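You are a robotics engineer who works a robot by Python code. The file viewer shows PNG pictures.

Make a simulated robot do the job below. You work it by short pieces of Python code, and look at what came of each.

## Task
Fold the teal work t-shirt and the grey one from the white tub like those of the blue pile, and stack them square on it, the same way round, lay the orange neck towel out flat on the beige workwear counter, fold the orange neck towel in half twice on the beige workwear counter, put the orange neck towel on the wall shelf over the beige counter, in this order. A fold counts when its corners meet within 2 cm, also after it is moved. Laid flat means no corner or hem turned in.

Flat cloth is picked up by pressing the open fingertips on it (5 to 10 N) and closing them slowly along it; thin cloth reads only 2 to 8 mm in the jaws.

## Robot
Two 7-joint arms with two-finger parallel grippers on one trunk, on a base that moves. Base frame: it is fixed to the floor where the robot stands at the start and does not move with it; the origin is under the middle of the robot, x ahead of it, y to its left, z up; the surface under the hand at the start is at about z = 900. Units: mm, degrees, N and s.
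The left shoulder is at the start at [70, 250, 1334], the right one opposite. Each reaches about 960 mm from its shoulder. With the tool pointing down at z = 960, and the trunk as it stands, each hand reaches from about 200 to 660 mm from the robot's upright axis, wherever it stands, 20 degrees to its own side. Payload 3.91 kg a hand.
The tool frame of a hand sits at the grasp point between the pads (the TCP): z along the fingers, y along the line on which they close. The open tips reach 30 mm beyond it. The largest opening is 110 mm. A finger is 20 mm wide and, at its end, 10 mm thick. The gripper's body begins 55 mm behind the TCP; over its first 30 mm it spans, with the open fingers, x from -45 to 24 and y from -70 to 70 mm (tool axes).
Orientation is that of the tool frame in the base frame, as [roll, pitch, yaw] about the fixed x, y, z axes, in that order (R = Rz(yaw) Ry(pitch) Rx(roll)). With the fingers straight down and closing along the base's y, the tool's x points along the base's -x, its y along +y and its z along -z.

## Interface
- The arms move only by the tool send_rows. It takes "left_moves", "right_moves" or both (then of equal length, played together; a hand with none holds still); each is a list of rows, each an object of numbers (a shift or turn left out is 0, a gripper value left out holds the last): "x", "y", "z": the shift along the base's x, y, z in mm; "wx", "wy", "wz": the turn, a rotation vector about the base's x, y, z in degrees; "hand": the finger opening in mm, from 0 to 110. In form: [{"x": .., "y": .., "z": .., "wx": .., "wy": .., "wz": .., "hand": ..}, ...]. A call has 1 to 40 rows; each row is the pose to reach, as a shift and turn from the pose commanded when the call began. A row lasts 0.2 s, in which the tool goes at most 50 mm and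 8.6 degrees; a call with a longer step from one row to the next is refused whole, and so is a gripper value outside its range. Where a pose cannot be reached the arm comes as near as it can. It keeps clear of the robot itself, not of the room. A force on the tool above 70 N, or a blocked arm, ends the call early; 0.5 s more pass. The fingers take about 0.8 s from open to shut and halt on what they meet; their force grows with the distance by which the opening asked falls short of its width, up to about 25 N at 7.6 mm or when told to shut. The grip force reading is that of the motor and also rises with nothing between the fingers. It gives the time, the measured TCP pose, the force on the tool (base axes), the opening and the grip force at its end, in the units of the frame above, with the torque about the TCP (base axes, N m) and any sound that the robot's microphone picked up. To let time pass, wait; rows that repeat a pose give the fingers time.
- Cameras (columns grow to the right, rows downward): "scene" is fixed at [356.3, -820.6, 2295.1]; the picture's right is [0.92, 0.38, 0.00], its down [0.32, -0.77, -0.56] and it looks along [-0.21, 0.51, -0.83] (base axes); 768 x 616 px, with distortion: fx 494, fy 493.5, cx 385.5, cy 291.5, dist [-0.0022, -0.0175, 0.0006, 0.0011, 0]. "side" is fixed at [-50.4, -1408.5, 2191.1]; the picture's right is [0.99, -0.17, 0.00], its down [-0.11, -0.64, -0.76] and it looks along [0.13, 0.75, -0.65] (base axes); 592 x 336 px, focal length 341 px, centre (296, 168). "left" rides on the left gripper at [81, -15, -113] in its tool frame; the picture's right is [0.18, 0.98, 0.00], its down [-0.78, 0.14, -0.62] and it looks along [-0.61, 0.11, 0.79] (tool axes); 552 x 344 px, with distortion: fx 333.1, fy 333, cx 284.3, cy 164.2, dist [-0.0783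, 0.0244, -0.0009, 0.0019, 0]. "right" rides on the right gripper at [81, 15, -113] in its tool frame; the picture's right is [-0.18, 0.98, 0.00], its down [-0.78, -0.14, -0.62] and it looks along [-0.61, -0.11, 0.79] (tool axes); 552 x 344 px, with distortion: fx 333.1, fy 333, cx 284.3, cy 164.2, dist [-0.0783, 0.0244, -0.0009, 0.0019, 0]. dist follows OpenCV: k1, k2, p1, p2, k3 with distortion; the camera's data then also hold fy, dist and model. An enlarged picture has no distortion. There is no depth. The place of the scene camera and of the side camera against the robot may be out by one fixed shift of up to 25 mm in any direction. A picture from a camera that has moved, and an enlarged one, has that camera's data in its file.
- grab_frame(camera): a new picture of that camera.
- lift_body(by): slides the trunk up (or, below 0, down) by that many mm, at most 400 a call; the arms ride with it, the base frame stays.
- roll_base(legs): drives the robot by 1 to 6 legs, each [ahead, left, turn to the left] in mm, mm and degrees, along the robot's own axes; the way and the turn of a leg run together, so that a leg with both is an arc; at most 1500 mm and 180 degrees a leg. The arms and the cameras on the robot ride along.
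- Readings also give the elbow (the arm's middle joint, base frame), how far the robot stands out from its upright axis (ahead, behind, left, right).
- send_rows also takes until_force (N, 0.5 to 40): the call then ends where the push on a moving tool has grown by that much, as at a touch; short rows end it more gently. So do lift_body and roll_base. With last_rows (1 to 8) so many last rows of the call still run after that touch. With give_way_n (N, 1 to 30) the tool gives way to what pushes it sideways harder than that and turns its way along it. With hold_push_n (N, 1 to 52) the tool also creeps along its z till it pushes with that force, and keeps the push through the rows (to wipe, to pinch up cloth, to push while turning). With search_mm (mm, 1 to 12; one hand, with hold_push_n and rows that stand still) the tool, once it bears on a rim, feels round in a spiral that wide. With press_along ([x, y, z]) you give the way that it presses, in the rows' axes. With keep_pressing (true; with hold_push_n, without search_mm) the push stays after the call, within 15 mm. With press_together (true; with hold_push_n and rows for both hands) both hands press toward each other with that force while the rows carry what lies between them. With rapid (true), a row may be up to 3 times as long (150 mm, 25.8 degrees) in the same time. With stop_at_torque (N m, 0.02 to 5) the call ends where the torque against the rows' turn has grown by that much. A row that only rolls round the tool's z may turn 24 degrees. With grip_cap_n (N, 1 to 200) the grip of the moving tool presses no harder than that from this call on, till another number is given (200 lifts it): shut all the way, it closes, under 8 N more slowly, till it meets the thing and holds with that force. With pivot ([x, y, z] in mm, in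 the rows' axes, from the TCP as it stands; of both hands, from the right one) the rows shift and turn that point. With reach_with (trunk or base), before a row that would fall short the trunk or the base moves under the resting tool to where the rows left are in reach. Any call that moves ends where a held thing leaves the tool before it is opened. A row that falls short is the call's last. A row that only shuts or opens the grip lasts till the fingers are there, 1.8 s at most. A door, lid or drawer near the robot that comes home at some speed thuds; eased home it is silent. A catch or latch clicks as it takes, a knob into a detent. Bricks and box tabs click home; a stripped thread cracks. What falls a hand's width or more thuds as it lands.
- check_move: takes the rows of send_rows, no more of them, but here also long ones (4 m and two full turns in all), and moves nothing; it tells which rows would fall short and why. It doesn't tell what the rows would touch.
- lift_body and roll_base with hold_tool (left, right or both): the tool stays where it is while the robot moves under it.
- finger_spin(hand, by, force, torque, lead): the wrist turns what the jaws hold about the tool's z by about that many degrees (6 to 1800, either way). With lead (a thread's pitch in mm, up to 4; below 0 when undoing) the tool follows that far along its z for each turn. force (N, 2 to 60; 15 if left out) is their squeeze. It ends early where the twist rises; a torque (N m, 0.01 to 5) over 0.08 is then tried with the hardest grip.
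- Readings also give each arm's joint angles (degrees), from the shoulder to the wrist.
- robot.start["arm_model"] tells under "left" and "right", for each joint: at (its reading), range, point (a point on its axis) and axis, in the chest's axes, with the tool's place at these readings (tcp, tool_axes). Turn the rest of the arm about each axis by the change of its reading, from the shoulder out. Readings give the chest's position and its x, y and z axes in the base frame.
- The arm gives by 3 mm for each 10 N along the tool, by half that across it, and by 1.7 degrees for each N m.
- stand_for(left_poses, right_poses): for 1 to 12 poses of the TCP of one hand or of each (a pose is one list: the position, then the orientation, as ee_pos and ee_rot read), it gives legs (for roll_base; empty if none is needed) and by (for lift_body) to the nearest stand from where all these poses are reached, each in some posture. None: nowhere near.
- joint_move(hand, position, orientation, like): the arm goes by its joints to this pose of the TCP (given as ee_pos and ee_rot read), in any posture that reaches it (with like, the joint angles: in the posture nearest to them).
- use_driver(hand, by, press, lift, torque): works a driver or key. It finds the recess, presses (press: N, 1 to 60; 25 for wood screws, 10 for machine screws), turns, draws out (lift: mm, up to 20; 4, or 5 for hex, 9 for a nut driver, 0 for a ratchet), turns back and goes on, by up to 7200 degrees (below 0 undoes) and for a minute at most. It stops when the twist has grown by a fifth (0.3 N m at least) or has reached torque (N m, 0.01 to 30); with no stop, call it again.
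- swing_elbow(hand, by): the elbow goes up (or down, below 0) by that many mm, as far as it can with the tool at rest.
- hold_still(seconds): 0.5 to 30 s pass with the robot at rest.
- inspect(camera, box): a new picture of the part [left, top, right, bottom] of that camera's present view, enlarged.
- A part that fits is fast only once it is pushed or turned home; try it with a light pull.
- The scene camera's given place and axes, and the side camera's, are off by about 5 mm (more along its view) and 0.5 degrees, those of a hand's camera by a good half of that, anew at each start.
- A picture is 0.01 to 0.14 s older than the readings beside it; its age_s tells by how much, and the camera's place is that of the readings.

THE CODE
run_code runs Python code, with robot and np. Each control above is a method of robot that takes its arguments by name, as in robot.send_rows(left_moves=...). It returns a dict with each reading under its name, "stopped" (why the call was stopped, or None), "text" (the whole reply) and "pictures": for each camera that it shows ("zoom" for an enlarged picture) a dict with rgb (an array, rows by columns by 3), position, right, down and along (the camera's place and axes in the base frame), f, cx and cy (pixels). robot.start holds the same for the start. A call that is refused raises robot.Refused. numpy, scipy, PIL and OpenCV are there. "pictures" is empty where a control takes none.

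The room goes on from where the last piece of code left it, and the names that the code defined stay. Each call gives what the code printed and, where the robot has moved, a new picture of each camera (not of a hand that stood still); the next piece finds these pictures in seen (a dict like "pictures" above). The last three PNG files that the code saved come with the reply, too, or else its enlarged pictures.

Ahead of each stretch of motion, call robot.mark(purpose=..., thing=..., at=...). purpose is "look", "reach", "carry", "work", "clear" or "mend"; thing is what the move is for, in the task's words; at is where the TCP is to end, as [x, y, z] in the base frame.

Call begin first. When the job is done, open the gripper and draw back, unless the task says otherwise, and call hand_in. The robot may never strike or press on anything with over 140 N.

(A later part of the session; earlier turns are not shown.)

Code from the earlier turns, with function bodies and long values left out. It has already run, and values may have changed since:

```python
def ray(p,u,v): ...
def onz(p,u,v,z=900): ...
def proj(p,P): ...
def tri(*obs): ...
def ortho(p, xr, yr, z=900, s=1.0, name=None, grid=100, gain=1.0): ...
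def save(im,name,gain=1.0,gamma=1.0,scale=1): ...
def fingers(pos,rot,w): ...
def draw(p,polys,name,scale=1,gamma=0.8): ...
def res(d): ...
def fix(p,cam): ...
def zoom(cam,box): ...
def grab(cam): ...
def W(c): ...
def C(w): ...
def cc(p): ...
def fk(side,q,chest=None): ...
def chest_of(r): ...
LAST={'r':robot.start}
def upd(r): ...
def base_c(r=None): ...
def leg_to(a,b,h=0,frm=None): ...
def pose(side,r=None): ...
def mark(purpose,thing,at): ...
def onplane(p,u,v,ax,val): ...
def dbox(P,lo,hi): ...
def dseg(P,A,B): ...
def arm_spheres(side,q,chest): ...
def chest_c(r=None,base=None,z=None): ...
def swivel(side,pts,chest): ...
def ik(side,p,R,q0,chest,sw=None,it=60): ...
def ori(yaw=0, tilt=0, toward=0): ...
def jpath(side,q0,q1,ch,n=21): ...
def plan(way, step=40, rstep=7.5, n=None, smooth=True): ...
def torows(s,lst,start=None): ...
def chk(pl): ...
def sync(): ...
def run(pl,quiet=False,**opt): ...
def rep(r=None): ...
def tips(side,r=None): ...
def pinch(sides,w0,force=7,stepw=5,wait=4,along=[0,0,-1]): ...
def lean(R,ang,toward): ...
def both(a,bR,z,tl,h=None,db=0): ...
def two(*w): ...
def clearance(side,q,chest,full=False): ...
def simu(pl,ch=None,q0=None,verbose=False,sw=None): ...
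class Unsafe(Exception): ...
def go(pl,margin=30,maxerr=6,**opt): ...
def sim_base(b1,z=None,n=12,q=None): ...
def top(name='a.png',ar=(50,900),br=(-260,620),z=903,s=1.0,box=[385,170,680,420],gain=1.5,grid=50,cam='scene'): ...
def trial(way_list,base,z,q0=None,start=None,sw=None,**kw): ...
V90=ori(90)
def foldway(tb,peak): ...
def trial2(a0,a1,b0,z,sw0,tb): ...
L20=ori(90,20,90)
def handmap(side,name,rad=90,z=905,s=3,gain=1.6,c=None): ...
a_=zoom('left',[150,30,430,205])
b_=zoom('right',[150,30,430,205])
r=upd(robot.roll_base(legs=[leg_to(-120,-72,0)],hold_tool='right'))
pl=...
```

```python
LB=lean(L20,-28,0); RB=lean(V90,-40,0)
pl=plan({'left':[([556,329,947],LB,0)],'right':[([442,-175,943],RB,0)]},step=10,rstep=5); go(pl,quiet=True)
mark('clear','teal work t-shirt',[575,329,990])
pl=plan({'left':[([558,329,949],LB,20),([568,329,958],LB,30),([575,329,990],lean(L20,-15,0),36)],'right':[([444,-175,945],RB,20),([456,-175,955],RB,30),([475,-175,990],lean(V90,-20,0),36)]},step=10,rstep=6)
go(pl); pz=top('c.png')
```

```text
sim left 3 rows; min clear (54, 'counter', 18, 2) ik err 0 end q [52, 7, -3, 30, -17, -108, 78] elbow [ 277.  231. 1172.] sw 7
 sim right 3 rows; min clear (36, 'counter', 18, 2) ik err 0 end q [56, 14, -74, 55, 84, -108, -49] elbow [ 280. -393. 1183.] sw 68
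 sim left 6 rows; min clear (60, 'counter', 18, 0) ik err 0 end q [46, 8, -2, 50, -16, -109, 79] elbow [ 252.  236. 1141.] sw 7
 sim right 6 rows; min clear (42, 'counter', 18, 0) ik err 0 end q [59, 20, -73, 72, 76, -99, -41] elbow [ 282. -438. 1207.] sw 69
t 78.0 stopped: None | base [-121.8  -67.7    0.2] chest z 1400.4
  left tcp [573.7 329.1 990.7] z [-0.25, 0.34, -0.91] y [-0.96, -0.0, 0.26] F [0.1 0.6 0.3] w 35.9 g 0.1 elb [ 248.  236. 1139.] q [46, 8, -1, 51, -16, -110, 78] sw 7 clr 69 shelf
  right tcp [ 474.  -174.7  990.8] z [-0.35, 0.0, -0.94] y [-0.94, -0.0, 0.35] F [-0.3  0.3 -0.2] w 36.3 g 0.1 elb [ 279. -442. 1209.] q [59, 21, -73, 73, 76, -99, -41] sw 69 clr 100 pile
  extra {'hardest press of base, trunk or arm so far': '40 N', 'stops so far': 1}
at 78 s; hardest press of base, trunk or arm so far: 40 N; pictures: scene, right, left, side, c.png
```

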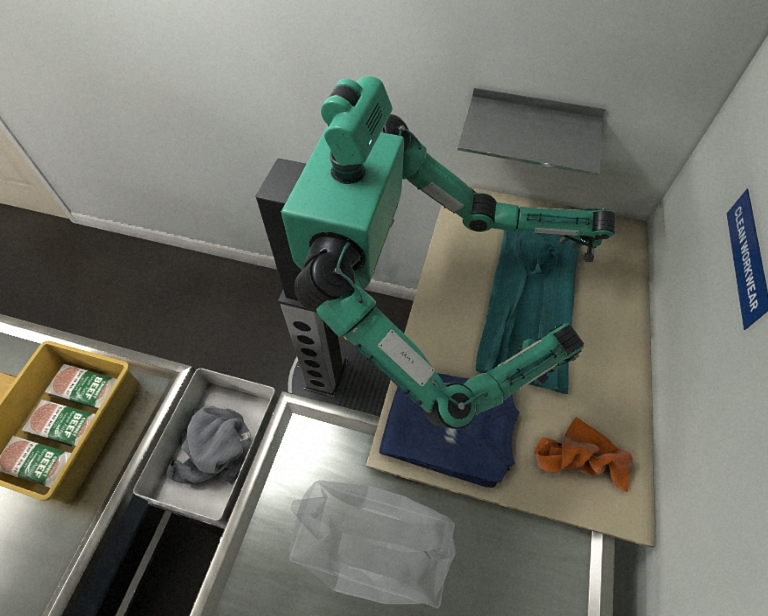

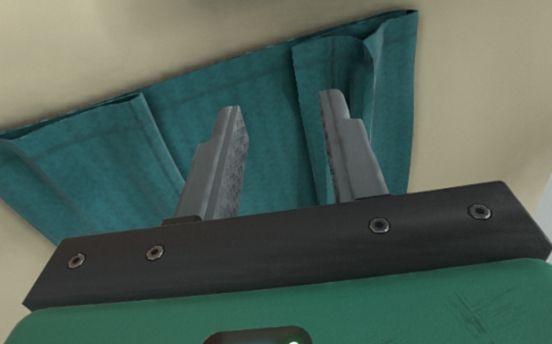

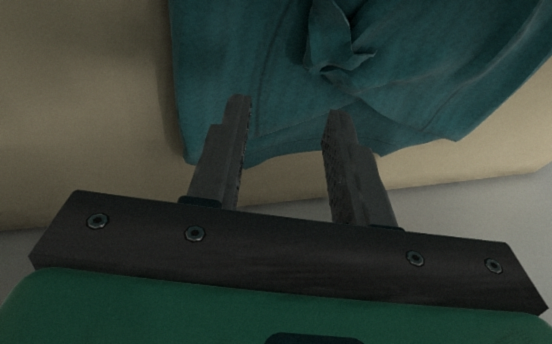

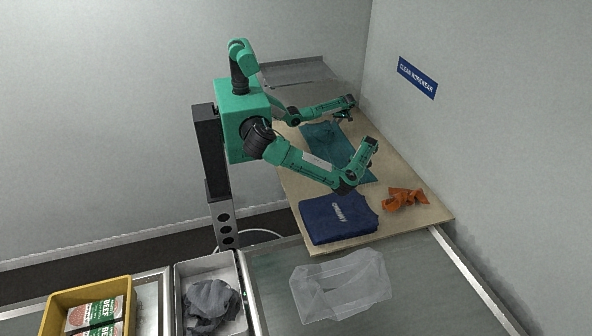

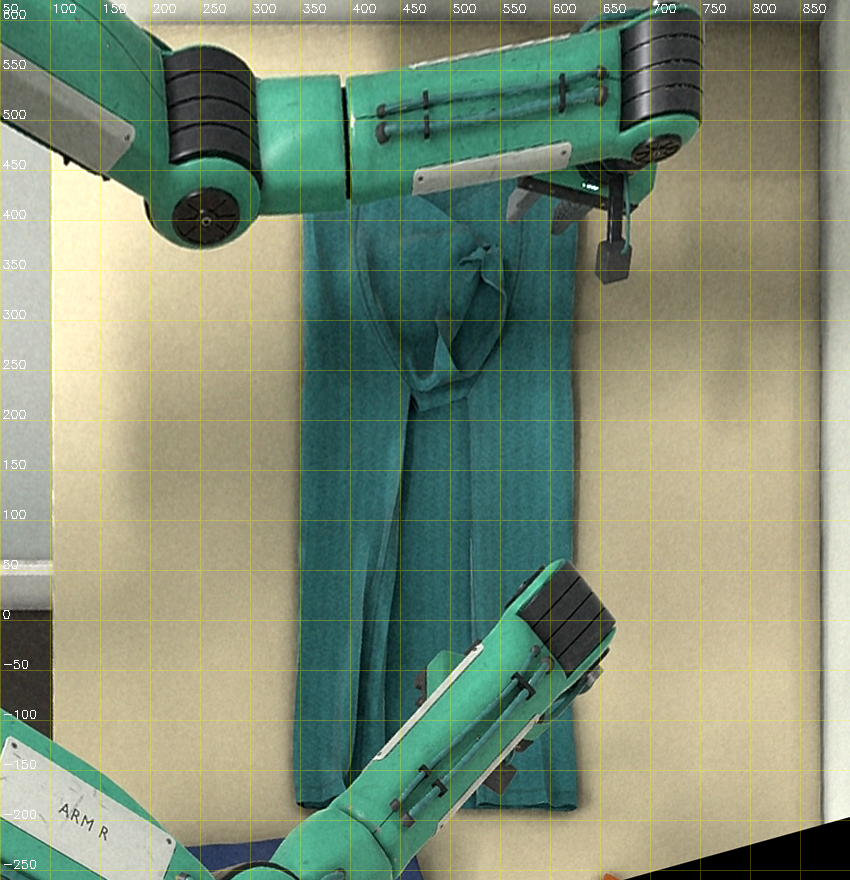

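```python
a_=zoom('scene',[490,215,585,290]); save(a_,'a.png',1.4,0.75)
b_=zoom('left',[200,0,480,175]); save(b_,'b.png',1.6,0.7,1.4)
c_=zoom('right',[230,0,470,150]); save(c_,'c.png',1.1,0.8,1.4)
```

```text
at 78 s; hardest press of base, trunk or arm so far: 40 N; pictures: a.png, b.png, c.png
```

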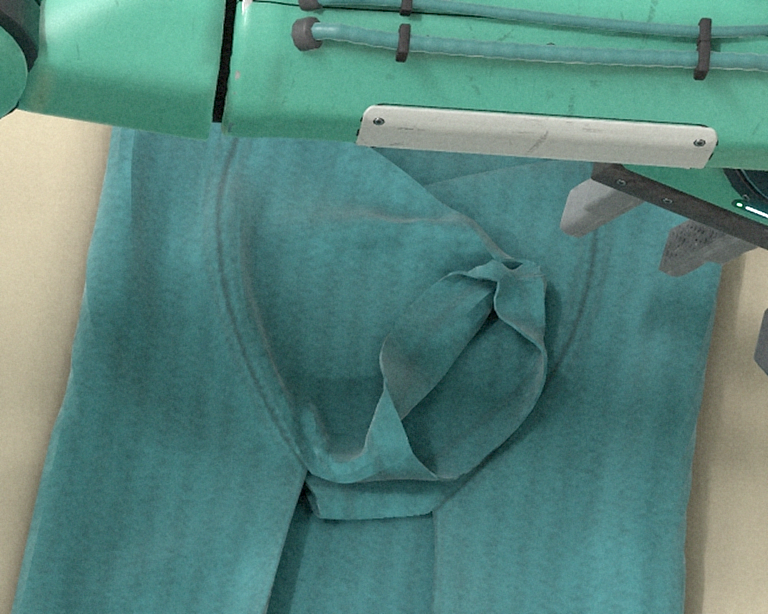

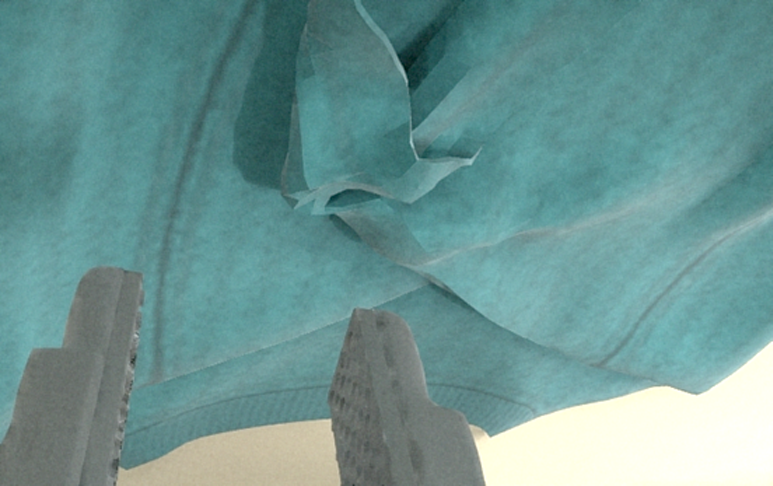

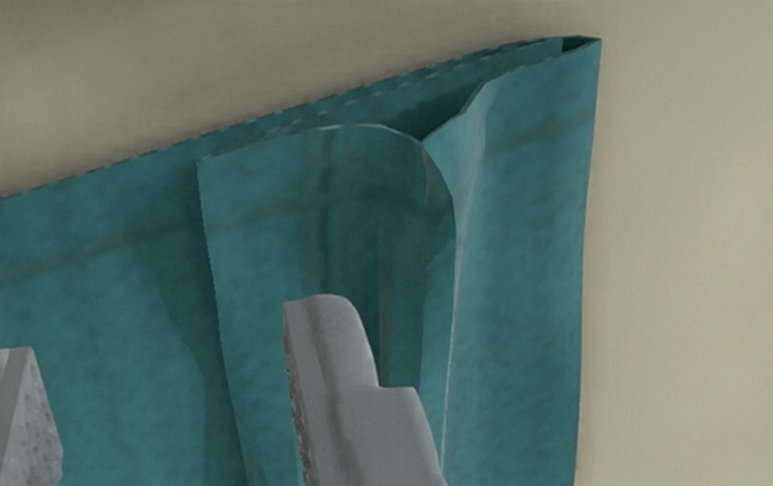

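```python
def tcp_for(tip,R): return np.array(tip,float)-30*R[:,2]
RLs=ori(-32,15,-32); RRs=ori(0,15,0)
mark('mend','teal work t-shirt',tcp_for([571,281,915],RLs))
pl=plan({'left':[(tcp_for([490,335,955],RLs),RLs,74),(tcp_for([469,345,916],RLs),RLs,74)],
         'right':[(tcp_for([385,-148,955],RRs),RRs,50),(tcp_for([366,-148,916],RRs),RRs,50)]},step=15,rstep=8)
go(pl)
```

```text
sim left 19 rows; min clear (39, 'shelf', 14, 11) ik err 0 end q [14, 31, -5, 90, 39, -88, -28] elbow [  55.  388. 1073.] sw 36
 sim right 19 rows; min clear (58, 'pile', 18, 18) ik err 0 end q [36, 29, -70, 109, 29, -89, 70] elbow [ 171. -492. 1114.] sw 57
t 83.0 stopped: None | base [-121.8  -67.7    0.2] chest z 1400.3
  left tcp [462.7 349.2 945.5] z [0.22, -0.14, -0.97] y [0.53, 0.85, 0.0] F [ 0.4 -0.   0.5] w 74.0 g 0.1 elb [  51.  394. 1077.] q [14, 32, -6, 90, 40, -88, -27] sw 37 clr 80 shelf
  right tcp [ 358.4 -147.9  944.8] z [0.26, -0.0, -0.97] y [0.0, 1.0, -0.0] F [-0.1 -0.1  0.3] w 50.3 g 0.1 elb [ 167. -491. 1112.] q [36, 28, -70, 109, 29, -90, 70] sw 56 clr 60 pile
  extra {'hardest press of base, trunk or arm so far': '40 N', 'stops so far': 1}
at 83 s; hardest press of base, trunk or arm so far: 40 N; pictures: scene, right, left, side
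```

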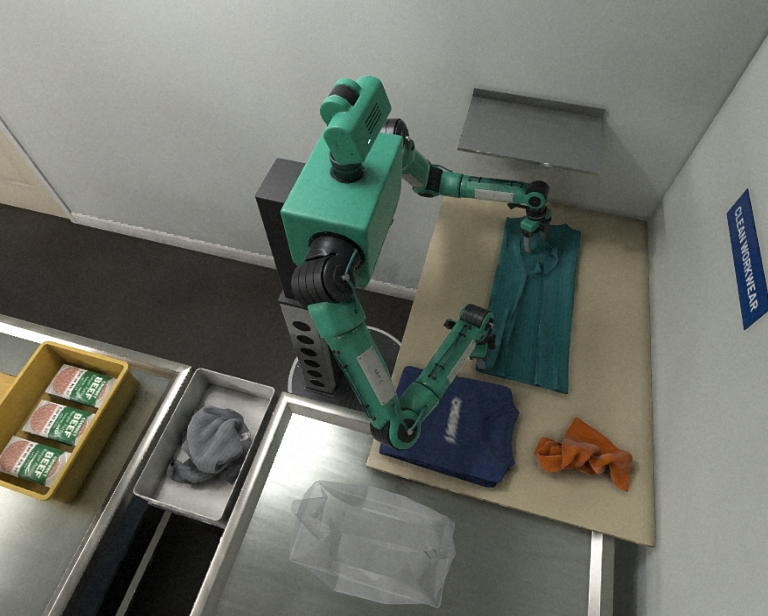

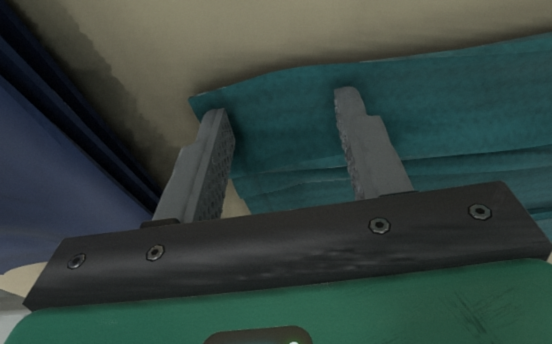

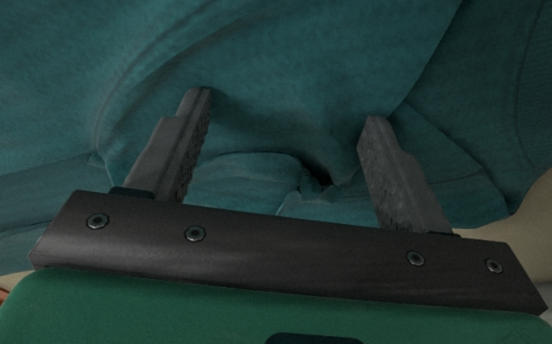

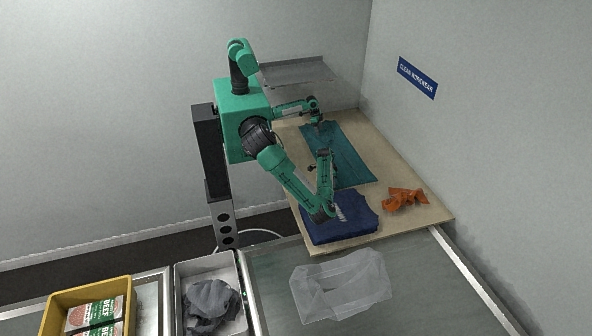

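```python
pl=plan({'left':[(tcp_for([520,311,915],RLs),RLs,62),(tcp_for([575,277,915],RLs),RLs,62),(tcp_for([590,268,950],RLs),RLs,62)],
         'right':[(tcp_for([415,-148,914],RRs),RRs,50),(tcp_for([468,-148,914],RRs),RRs,50),(tcp_for([485,-148,950],RRs),RRs,50)]},step=14,rstep=8)
go(pl); pz=top('c.png')
a_=zoom('scene',[490,205,590,285]); save(a_,'a.png',1.4,0.75)
```

```text
sim left 12 rows; min clear (43, 'shelf', 5, 11) ik err 0 end q [35, 22, -15, 72, 33, -88, -25] elbow [ 177.  328. 1104.] sw 28
 sim right 12 rows; min clear (56, 'pile', 18, 4) ik err 0 end q [46, 23, -65, 93, 37, -87, 59] elbow [ 225. -457. 1145.] sw 58
t 86.6 stopped: None | base [-121.7  -67.7    0.2] chest z 1399.3
  left tcp [583.8 272.9 978.7] z [0.22, -0.14, -0.97] y [0.53, 0.85, -0.0] F [-0.1  0.2  0.2] w 62.2 g 0.0 elb [ 174.  331. 1104.] q [34, 23, -15, 73, 34, -89, -25] sw 29 clr 43 shelf
  right tcp [ 478.4 -148.6  979. ] z [0.26, -0.0, -0.97] y [-0.0, 1.0, -0.0] F [-0.1 -0.6  0.2] w 50.3 g 0.1 elb [ 225. -460. 1146.] q [46, 24, -66, 94, 38, -87, 59] sw 58 clr 92 pile
  extra {'hardest press of base, trunk or arm so far': '40 N', 'stops so far': 1}
at 87 s; hardest press of base, trunk or arm so far: 40 N; pictures: scene, right, left, side, c.png, a.png
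```

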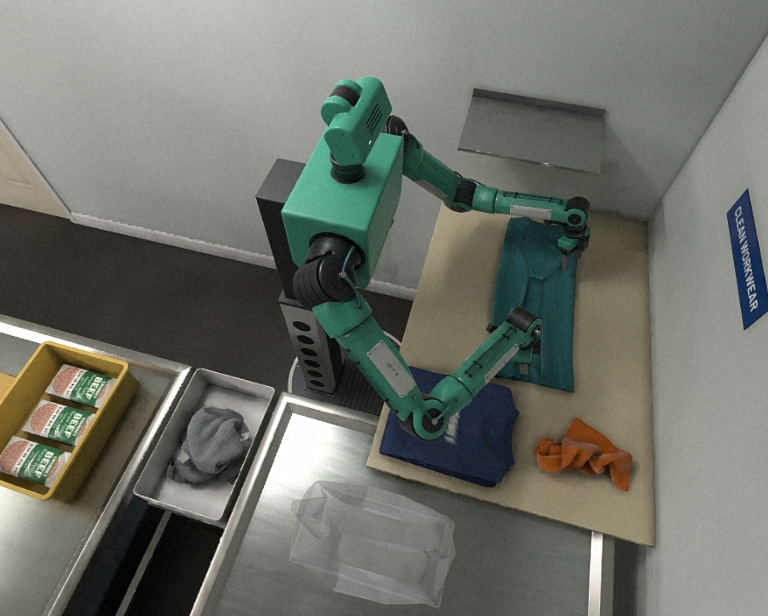

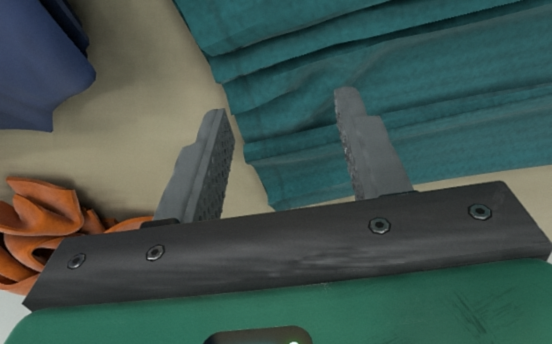

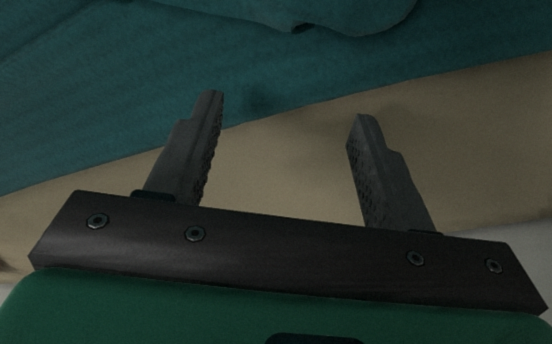

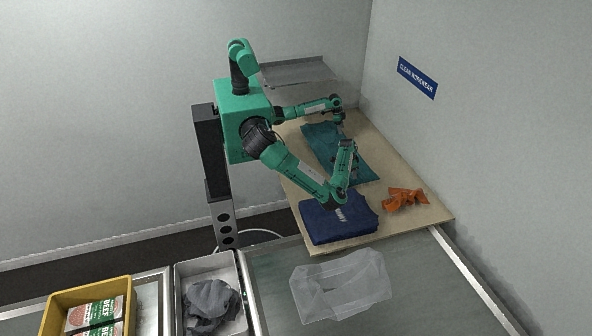

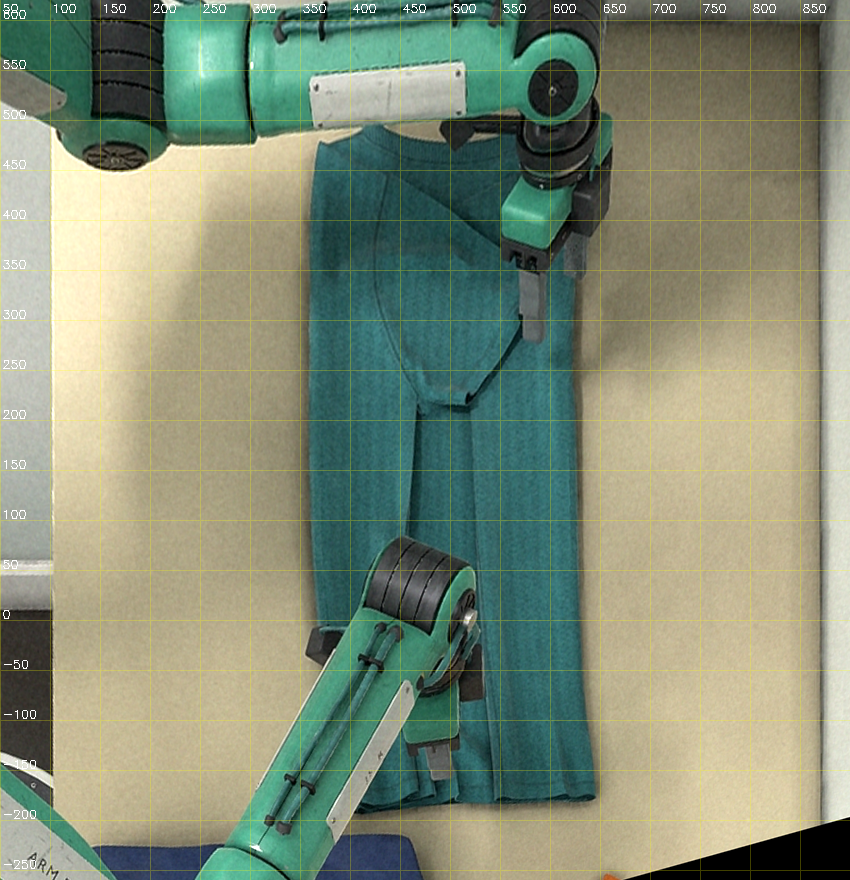

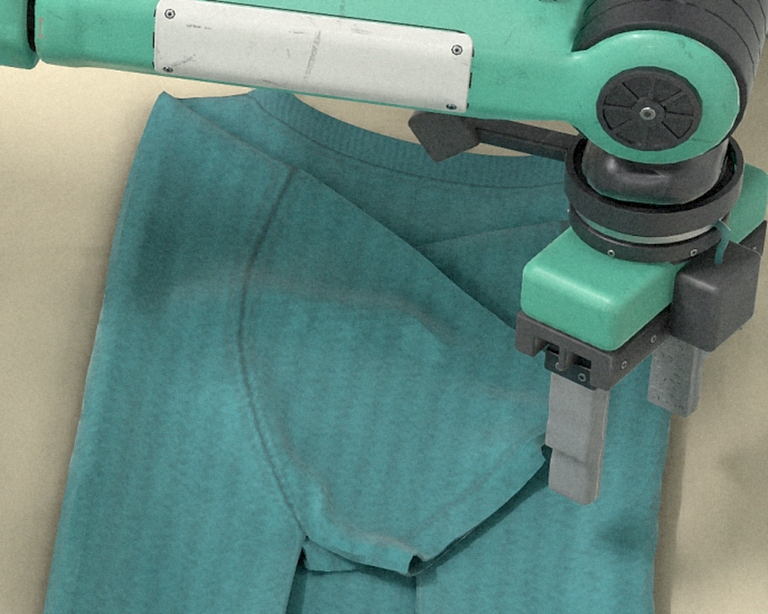

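```python
a_=zoom('scene',[470,330,590,405]); save(a_,'a.png',1.4,0.75)
b_=zoom('side',[315,150,395,195]); save(b_,'b.png',1.4,0.75,1.4)
hr=grab('right'); ortho(cc(hr),(360,700),(-230,30),908,2.6,'c.png',gain=1.4,grid=20)
```

```text
at 87 s; hardest press of base, trunk or arm so far: 40 N; pictures: a.png, b.png, c.png
```

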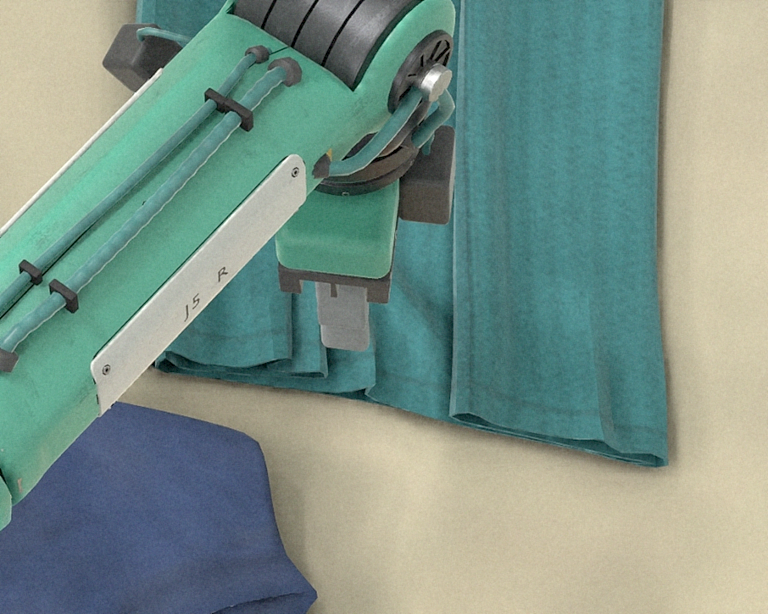

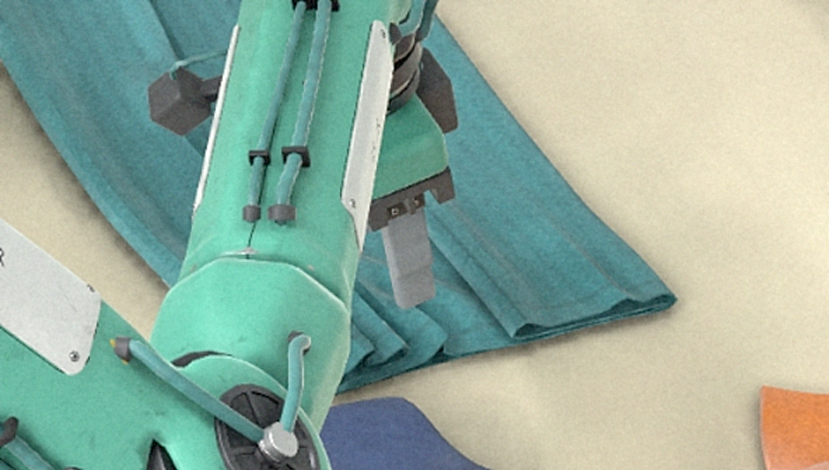

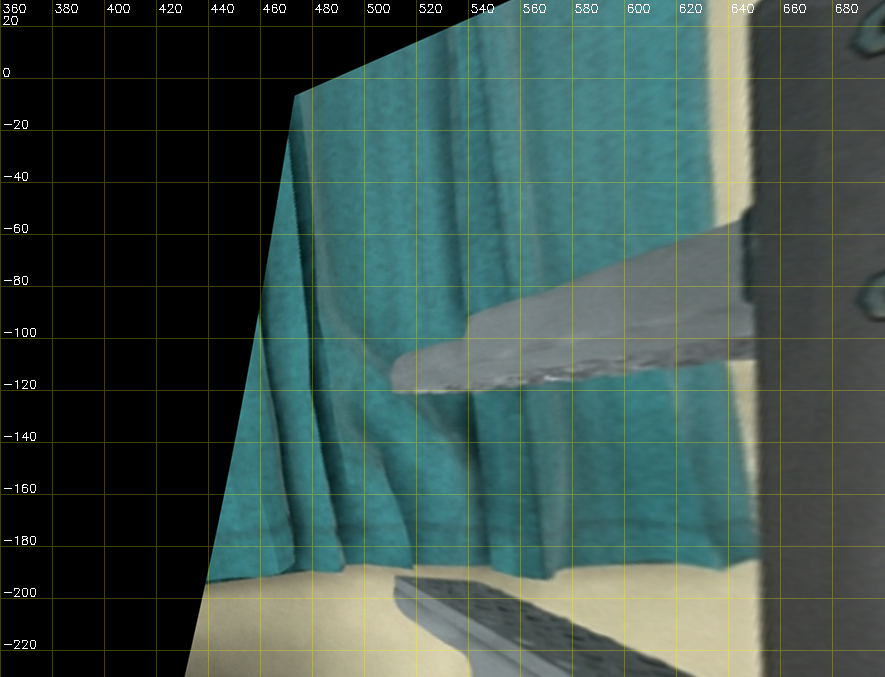

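```python
V0=ori(0)
mark('mend','teal work t-shirt',[412,-152,940])
pl=plan({'right':[([425,-152,975],V0,45),([412,-152,952],V0,45)]},step=20); go(pl,quiet=True)
hr=handmap('right','a.png',z=910,gain=1.2)
```

```text
sim right 5 rows; min clear (63, 'pile', 18, 4) ik err 0 end q [43, 24, -65, 94, 48, -94, 59] elbow [ 210. -462. 1130.] sw 57
right tips [ 411.7 -151.8  921.7]
at 88 s; hardest press of base, trunk or arm so far: 40 N; pictures: scene, right, side, a.png
```

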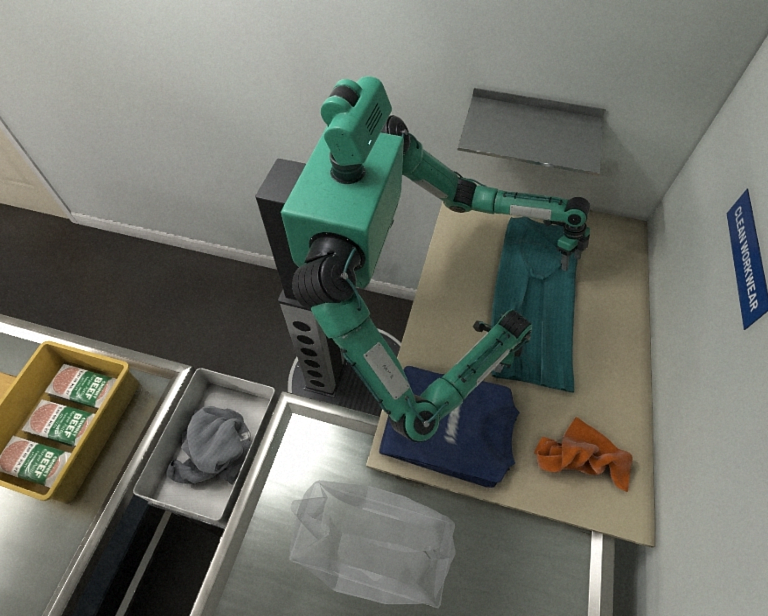

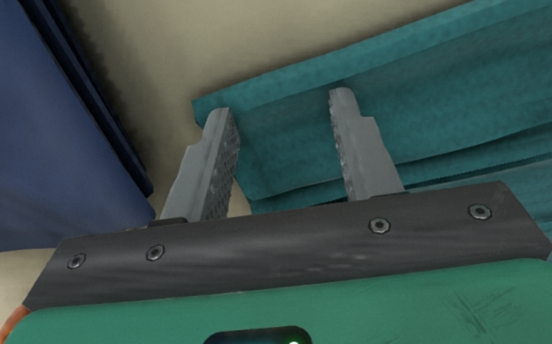

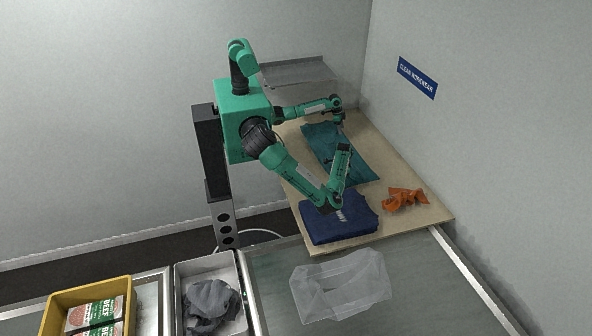

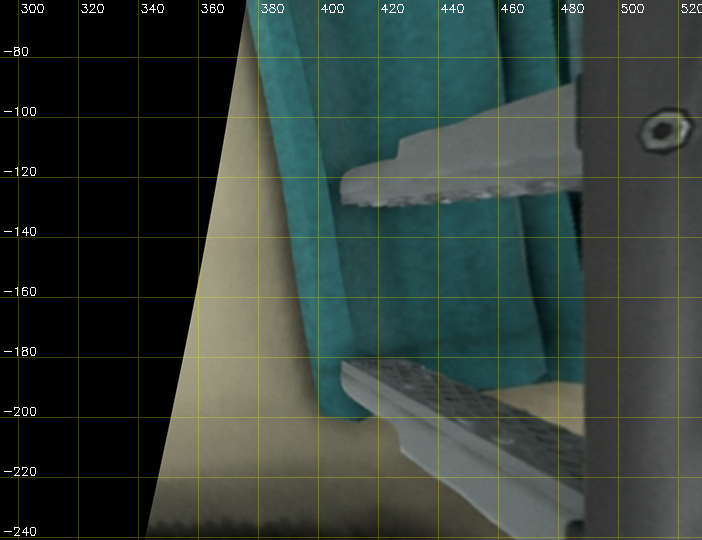

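```python
pl=plan({'right':[([408,-162,941],V0,45)]},step=6); go(pl,quiet=True)
r=pinch(['right'],45,wait=4,stepw=5)
if r['right_width']>2.5:
    pl=plan({'right':[([435,-160,995],V0,0),([485,-152,1065],V0,0)]},step=22); go(pl)
a_=zoom('scene',[470,300,590,405]); save(a_,'a.png',1.4,0.75)
b_=zoom('side',[315,140,395,195]); save(b_,'b.png',1.4,0.75,1.4)
```

```text
sim right 3 rows; min clear (50, 'pile', 18, 2) ik err 0 end q [41, 25, -64, 95, 47, -93, 58] elbow [ 201. -469. 1126.] sw 57
t 97.1 stopped: None | base [-121.7  -67.7    0.2] chest z 1399.1
  left tcp [583.2 272.2 978.2] z [0.22, -0.14, -0.97] y [0.53, 0.85, -0.0] F [ 0.2 -0.   0.2] w 62.2 g 0.1 elb [ 174.  330. 1103.] q [34, 22, -15, 73, 34, -89, -25] sw 29 clr 44 shelf
  right tcp [ 408.1 -162.   936.7] z [0.0, 0.01, -1.0] y [0.0, 1.0, 0.01] F [0.1 0.8 6.7] w 6.7 g 8.4 elb [ 197. -471. 1124.] q [40, 25, -64, 95, 46, -92, 58] sw 56 clr 47 pile
  extra {'left_mean force': [0.01, 0.12, 0.17], 'right_mean force': [-0.04, 0.56, 6.33], 'hardest press of base, trunk or arm so far': '40 N', 'stops so far': 1}
 sim right 7 rows; min clear (65, 'pile', 18, 0) ik err 0 end q [54, 20, -59, 89, 55, -103, 55] elbow [ 263. -440. 1182.] sw 55
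t 99.9 stopped: None | base [-121.8  -67.7    0.2] chest z 1399.2
  left tcp [583.8 272.5 977.9] z [0.22, -0.14, -0.97] y [0.53, 0.85, -0.0] F [0.  0.2 0.2] w 62.2 g 0.0 elb [ 173.  331. 1103.] q [34, 23, -15, 73, 34, -89, -25] sw 29 clr 44 shelf
  right tcp [ 484.6 -151.8 1060.7] z [-0.01, -0.0, -1.0] y [-0.0, 1.0, -0.0] F [-0.3 -0.3 -0.4] w 6.7 g 7.3 elb [ 260. -440. 1177.] q [53, 20, -58, 90, 54, -104, 55] sw 55 clr 172 pile
  extra {'hardest press of base, trunk or arm so far': '40 N', 'stops so far': 1}
at 100 s; hardest press of base, trunk or arm so far: 40 N; pictures: scene, right, side, a.png, b.png
```

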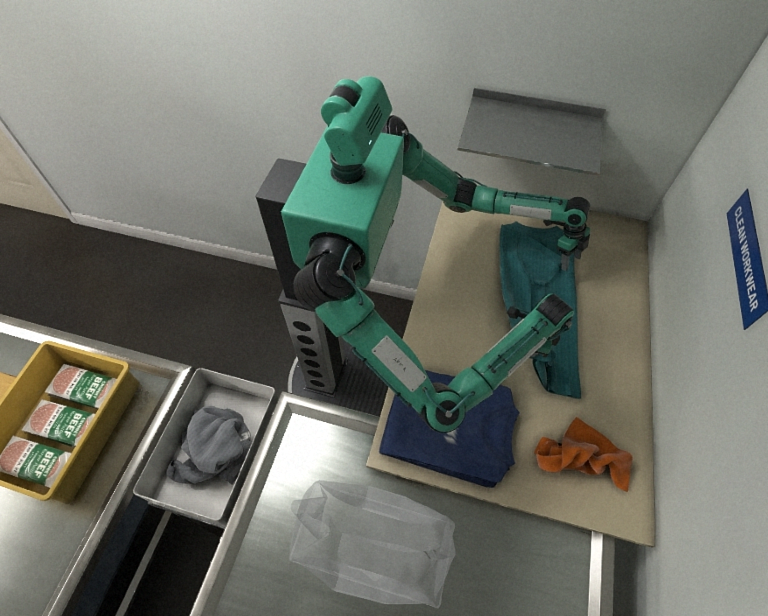

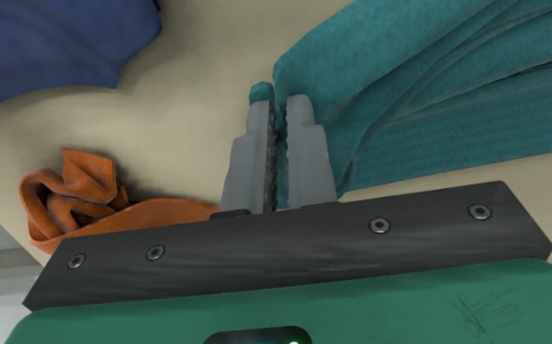

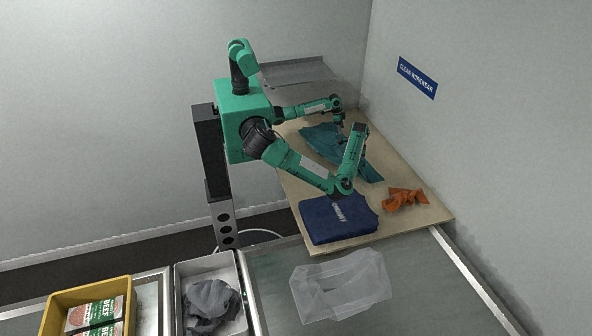

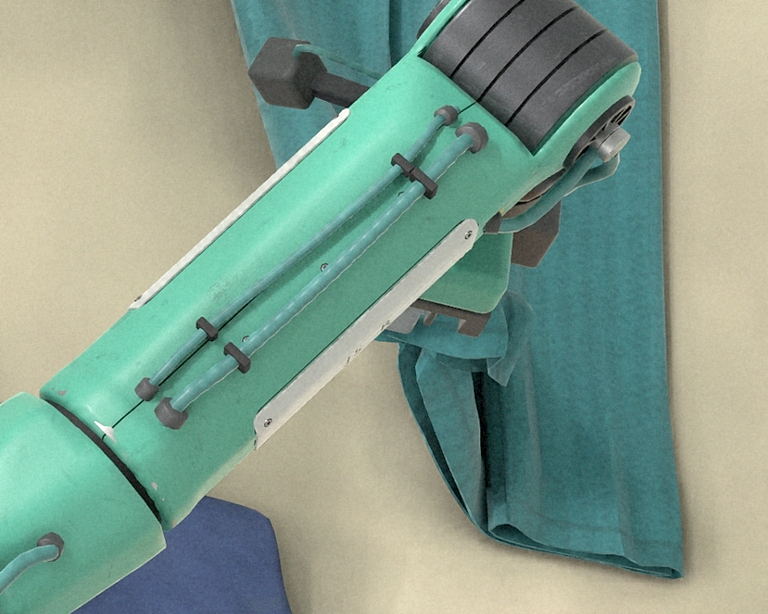

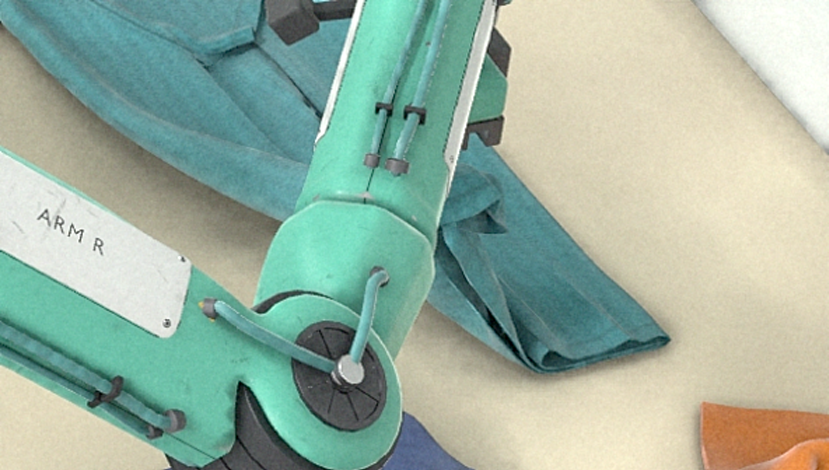

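```python
a_=zoom('scene',[515,340,565,385]); save(a_,'a.png',1.4,0.75)
b_=zoom('side',[345,156,380,180]); save(b_,'b.png',1.4,0.75,1.4); pz=top('c.png')
```

```text
at 100 s; hardest press of base, trunk or arm so far: 40 N; pictures: a.png, b.png, c.png
```

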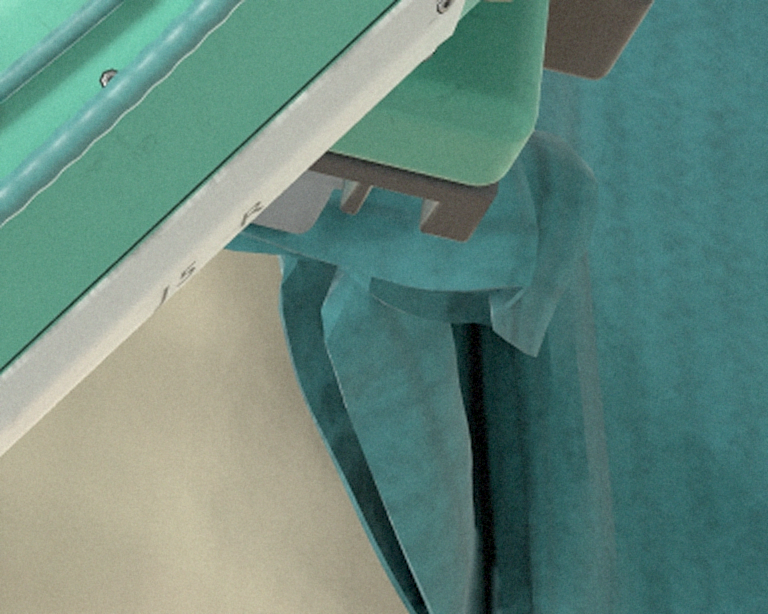

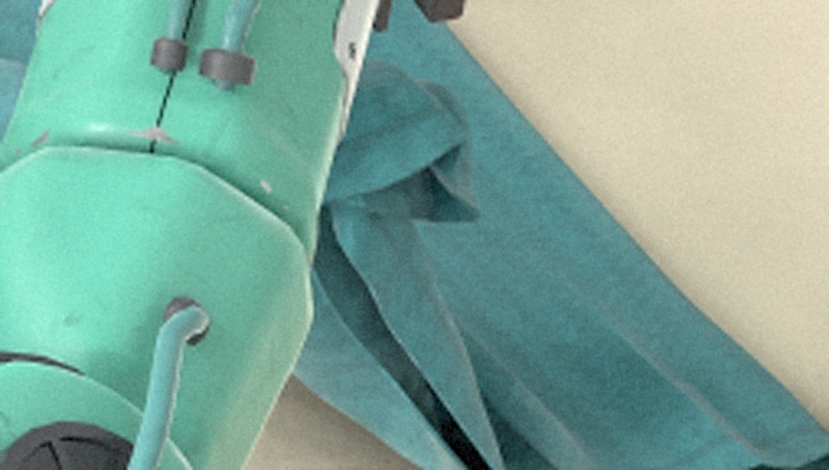

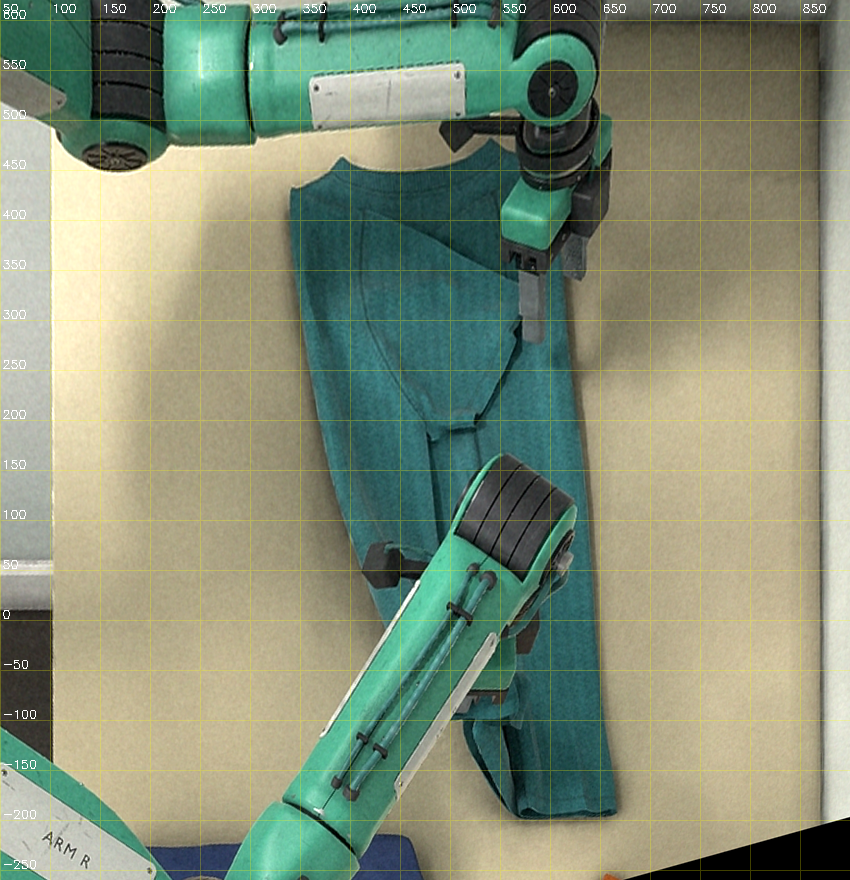

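```python
pl=plan({'right':[([440,-168,1000],V0,0),([400,-178,955],V0,0),([350,-170,942],V0,0)]},step=18); go(pl)
pz=top('c.png'); b_=zoom('side',[305,140,395,195]); save(b_,'b.png',1.4,0.75,1.4)
```

```text
sim right 11 rows; min clear (49, 'pile', 18, 10) ik err 0 end q [36, 29, -64, 105, 44, -95, 63] elbow [ 170. -493. 1114.] sw 56
t 103.2 stopped: None | base [-121.7  -67.7    0.2] chest z 1399.8
  left tcp [583.8 272.1 978. ] z [0.22, -0.14, -0.97] y [0.53, 0.85, -0.0] F [-0.1  0.2  0.2] w 62.2 g 0.1 elb [ 174.  330. 1104.] q [34, 22, -15, 72, 34, -88, -25] sw 29 clr 44 shelf
  right tcp [ 349.8 -170.7  941.5] z [-0.0, -0.0, -1.0] y [0.0, 1.0, -0.0] F [ 0.2 -0.   0.4] w 6.3 g 8.1 elb [ 167. -495. 1115.] q [36, 29, -65, 105, 44, -95, 63] sw 56 clr 50 pile
  extra {'hardest press of base, trunk or arm so far': '40 N', 'stops so far': 1}
at 103 s; hardest press of base, trunk or arm so far: 40 N; pictures: scene, right, side, c.png, b.png
```

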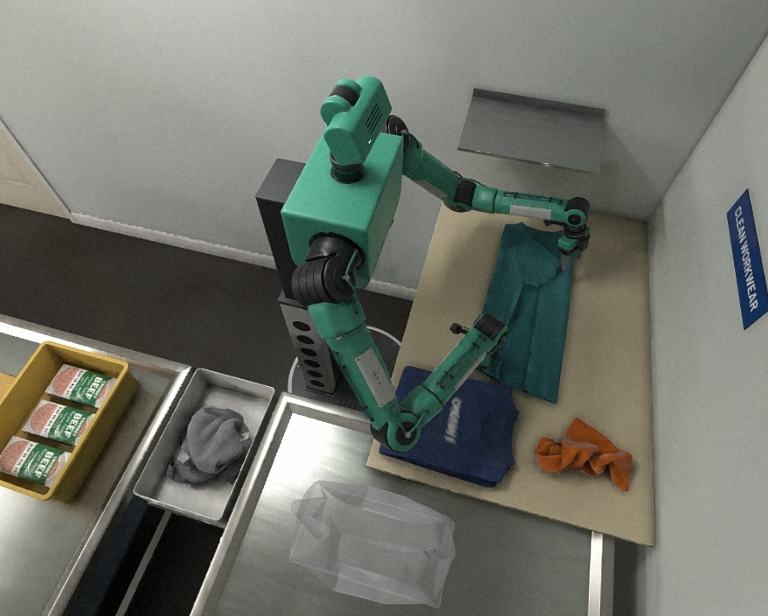

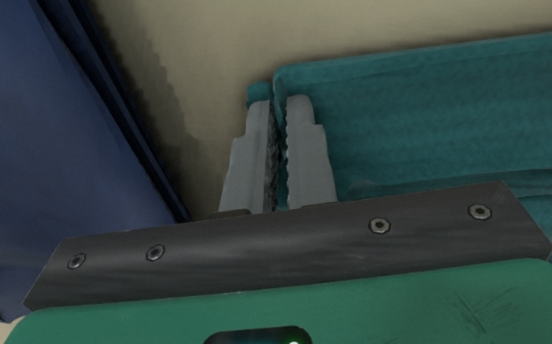

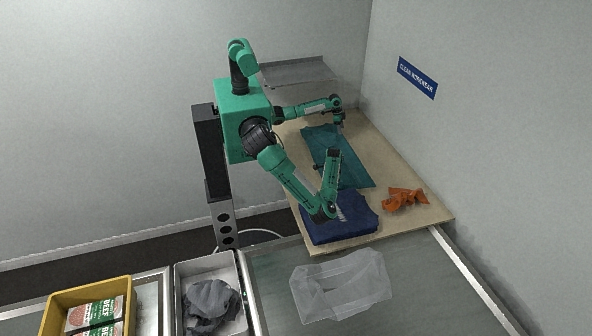

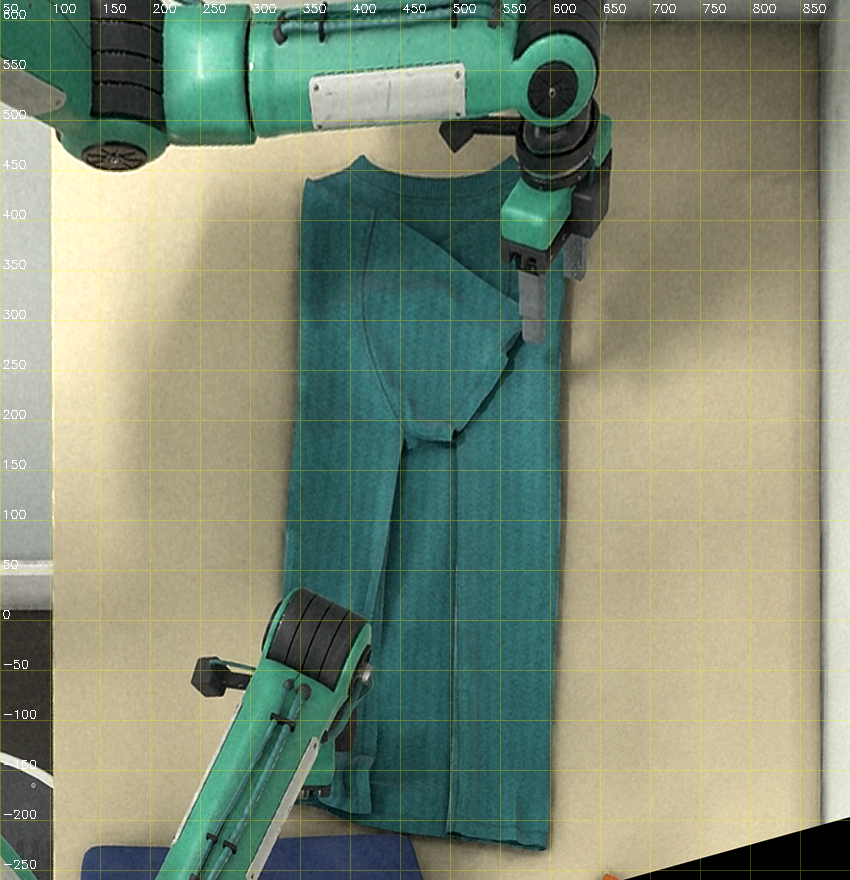

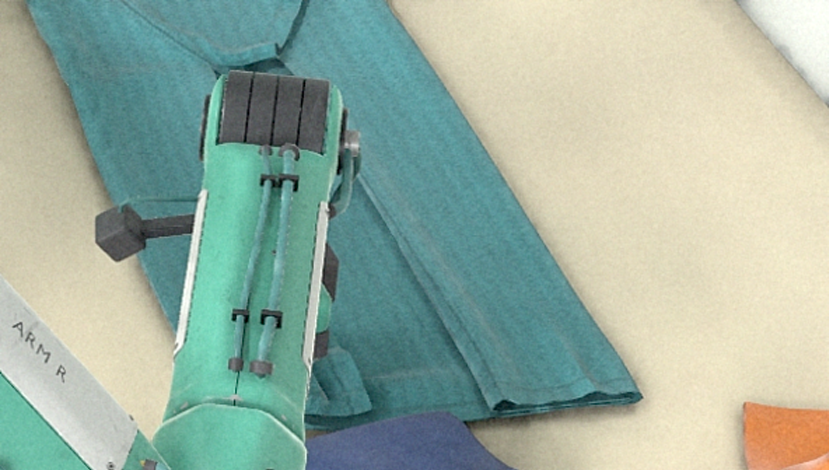

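```python
def spread(sides,w1,shift={},force=2,n=6,w0=8):
    kw={}
    for s in sides:
        d=W(shift.get(s,[0,0,0])); kw[s+'_moves']=[{'hand':0.}]*2+[dict(x=float(d[0]*t),y=float(d[1]*t),z=0.,hand=float(w0+(w1-w0)*t)) for t in np.linspace(1/n,1,n)]
    r=upd(robot.send_rows(**kw,hold_push_n=force,press_along=[0,0,-1])); sync(); return r
pl=plan({'right':[([350,-170,939],V0,0)]},step=6); go(pl,quiet=True)
r=spread(['right'],43,{'right':[0,-14,0]}); rep(r)
mark('clear','teal work t-shirt',[330,-184,990])
pl=plan({'right':[([345,-184,990],V0,45)]},step=20); go(pl)
pz=top('c.png'); hr=handmap('right','a.png',z=910,gain=1.2,c=[420,-170],rad=90)
```

```text
sim right 1 rows; min clear (46, 'pile', 18, 0) ik err 0 end q [36, 29, -65, 104, 44, -95, 63] elbow [ 169. -493. 1114.] sw 56
t 105.6 stopped: None | base [-121.8  -67.7    0.2] chest z 1399.8
  left tcp [583.5 271.9 978.4] z [0.22, -0.14, -0.97] y [0.53, 0.85, -0.0] F [-0.1  0.1  0.1] w 62.2 g 0.1 elb [ 174.  330. 1104.] q [34, 22, -15, 72, 34, -88, -25] sw 29 clr 44 shelf
  right tcp [ 350.1 -183.9  939.5] z [0.0, -0.0, -1.0] y [-0.0, 1.0, -0.0] F [-0.2  0.3 -0.1] w 43.3 g 0.0 elb [ 162. -506. 1117.] q [36, 30, -64, 106, 44, -94, 62] sw 57 clr 48 pile
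  extra {'hardest press of base, trunk or arm so far': '40 N', 'stops so far': 1}
 sim right 3 rows; min clear (62, 'pile', 18, 0) ik err 0 end q [38, 31, -62, 111, 48, -100, 65] elbow [ 175. -509. 1129.] sw 56
t 106.6 stopped: None | base [-121.8  -67.7    0.2] chest z 1399.8
  left tcp [583.5 271.9 978.3] z [0.22, -0.14, -0.97] y [0.53, 0.85, -0.0] F [-0.1  0.2  0.2] w 62.2 g 0.0 elb [ 174.  330. 1104.] q [34, 22, -15, 72, 34, -88, -25] sw 29 clr 44 shelf
  right tcp [ 344.8 -183.7  989.6] z [0.0, 0.0, -1.0] y [-0.0, 1.0, 0.0] F [ 0.2 -0.1 -0.3] w 43.3 g 0.0 elb [ 171. -510. 1128.] q [38, 31, -62, 112, 48, -100, 65] sw 56 clr 97 pile
  extra {'hardest press of base, trunk or arm so far': '40 N', 'stops so far': 1}
right tips [ 344.9 -183.7  959.6]
at 107 s; hardest press of base, trunk or arm so far: 40 N; pictures: scene, right, side, c.png, a.png
```

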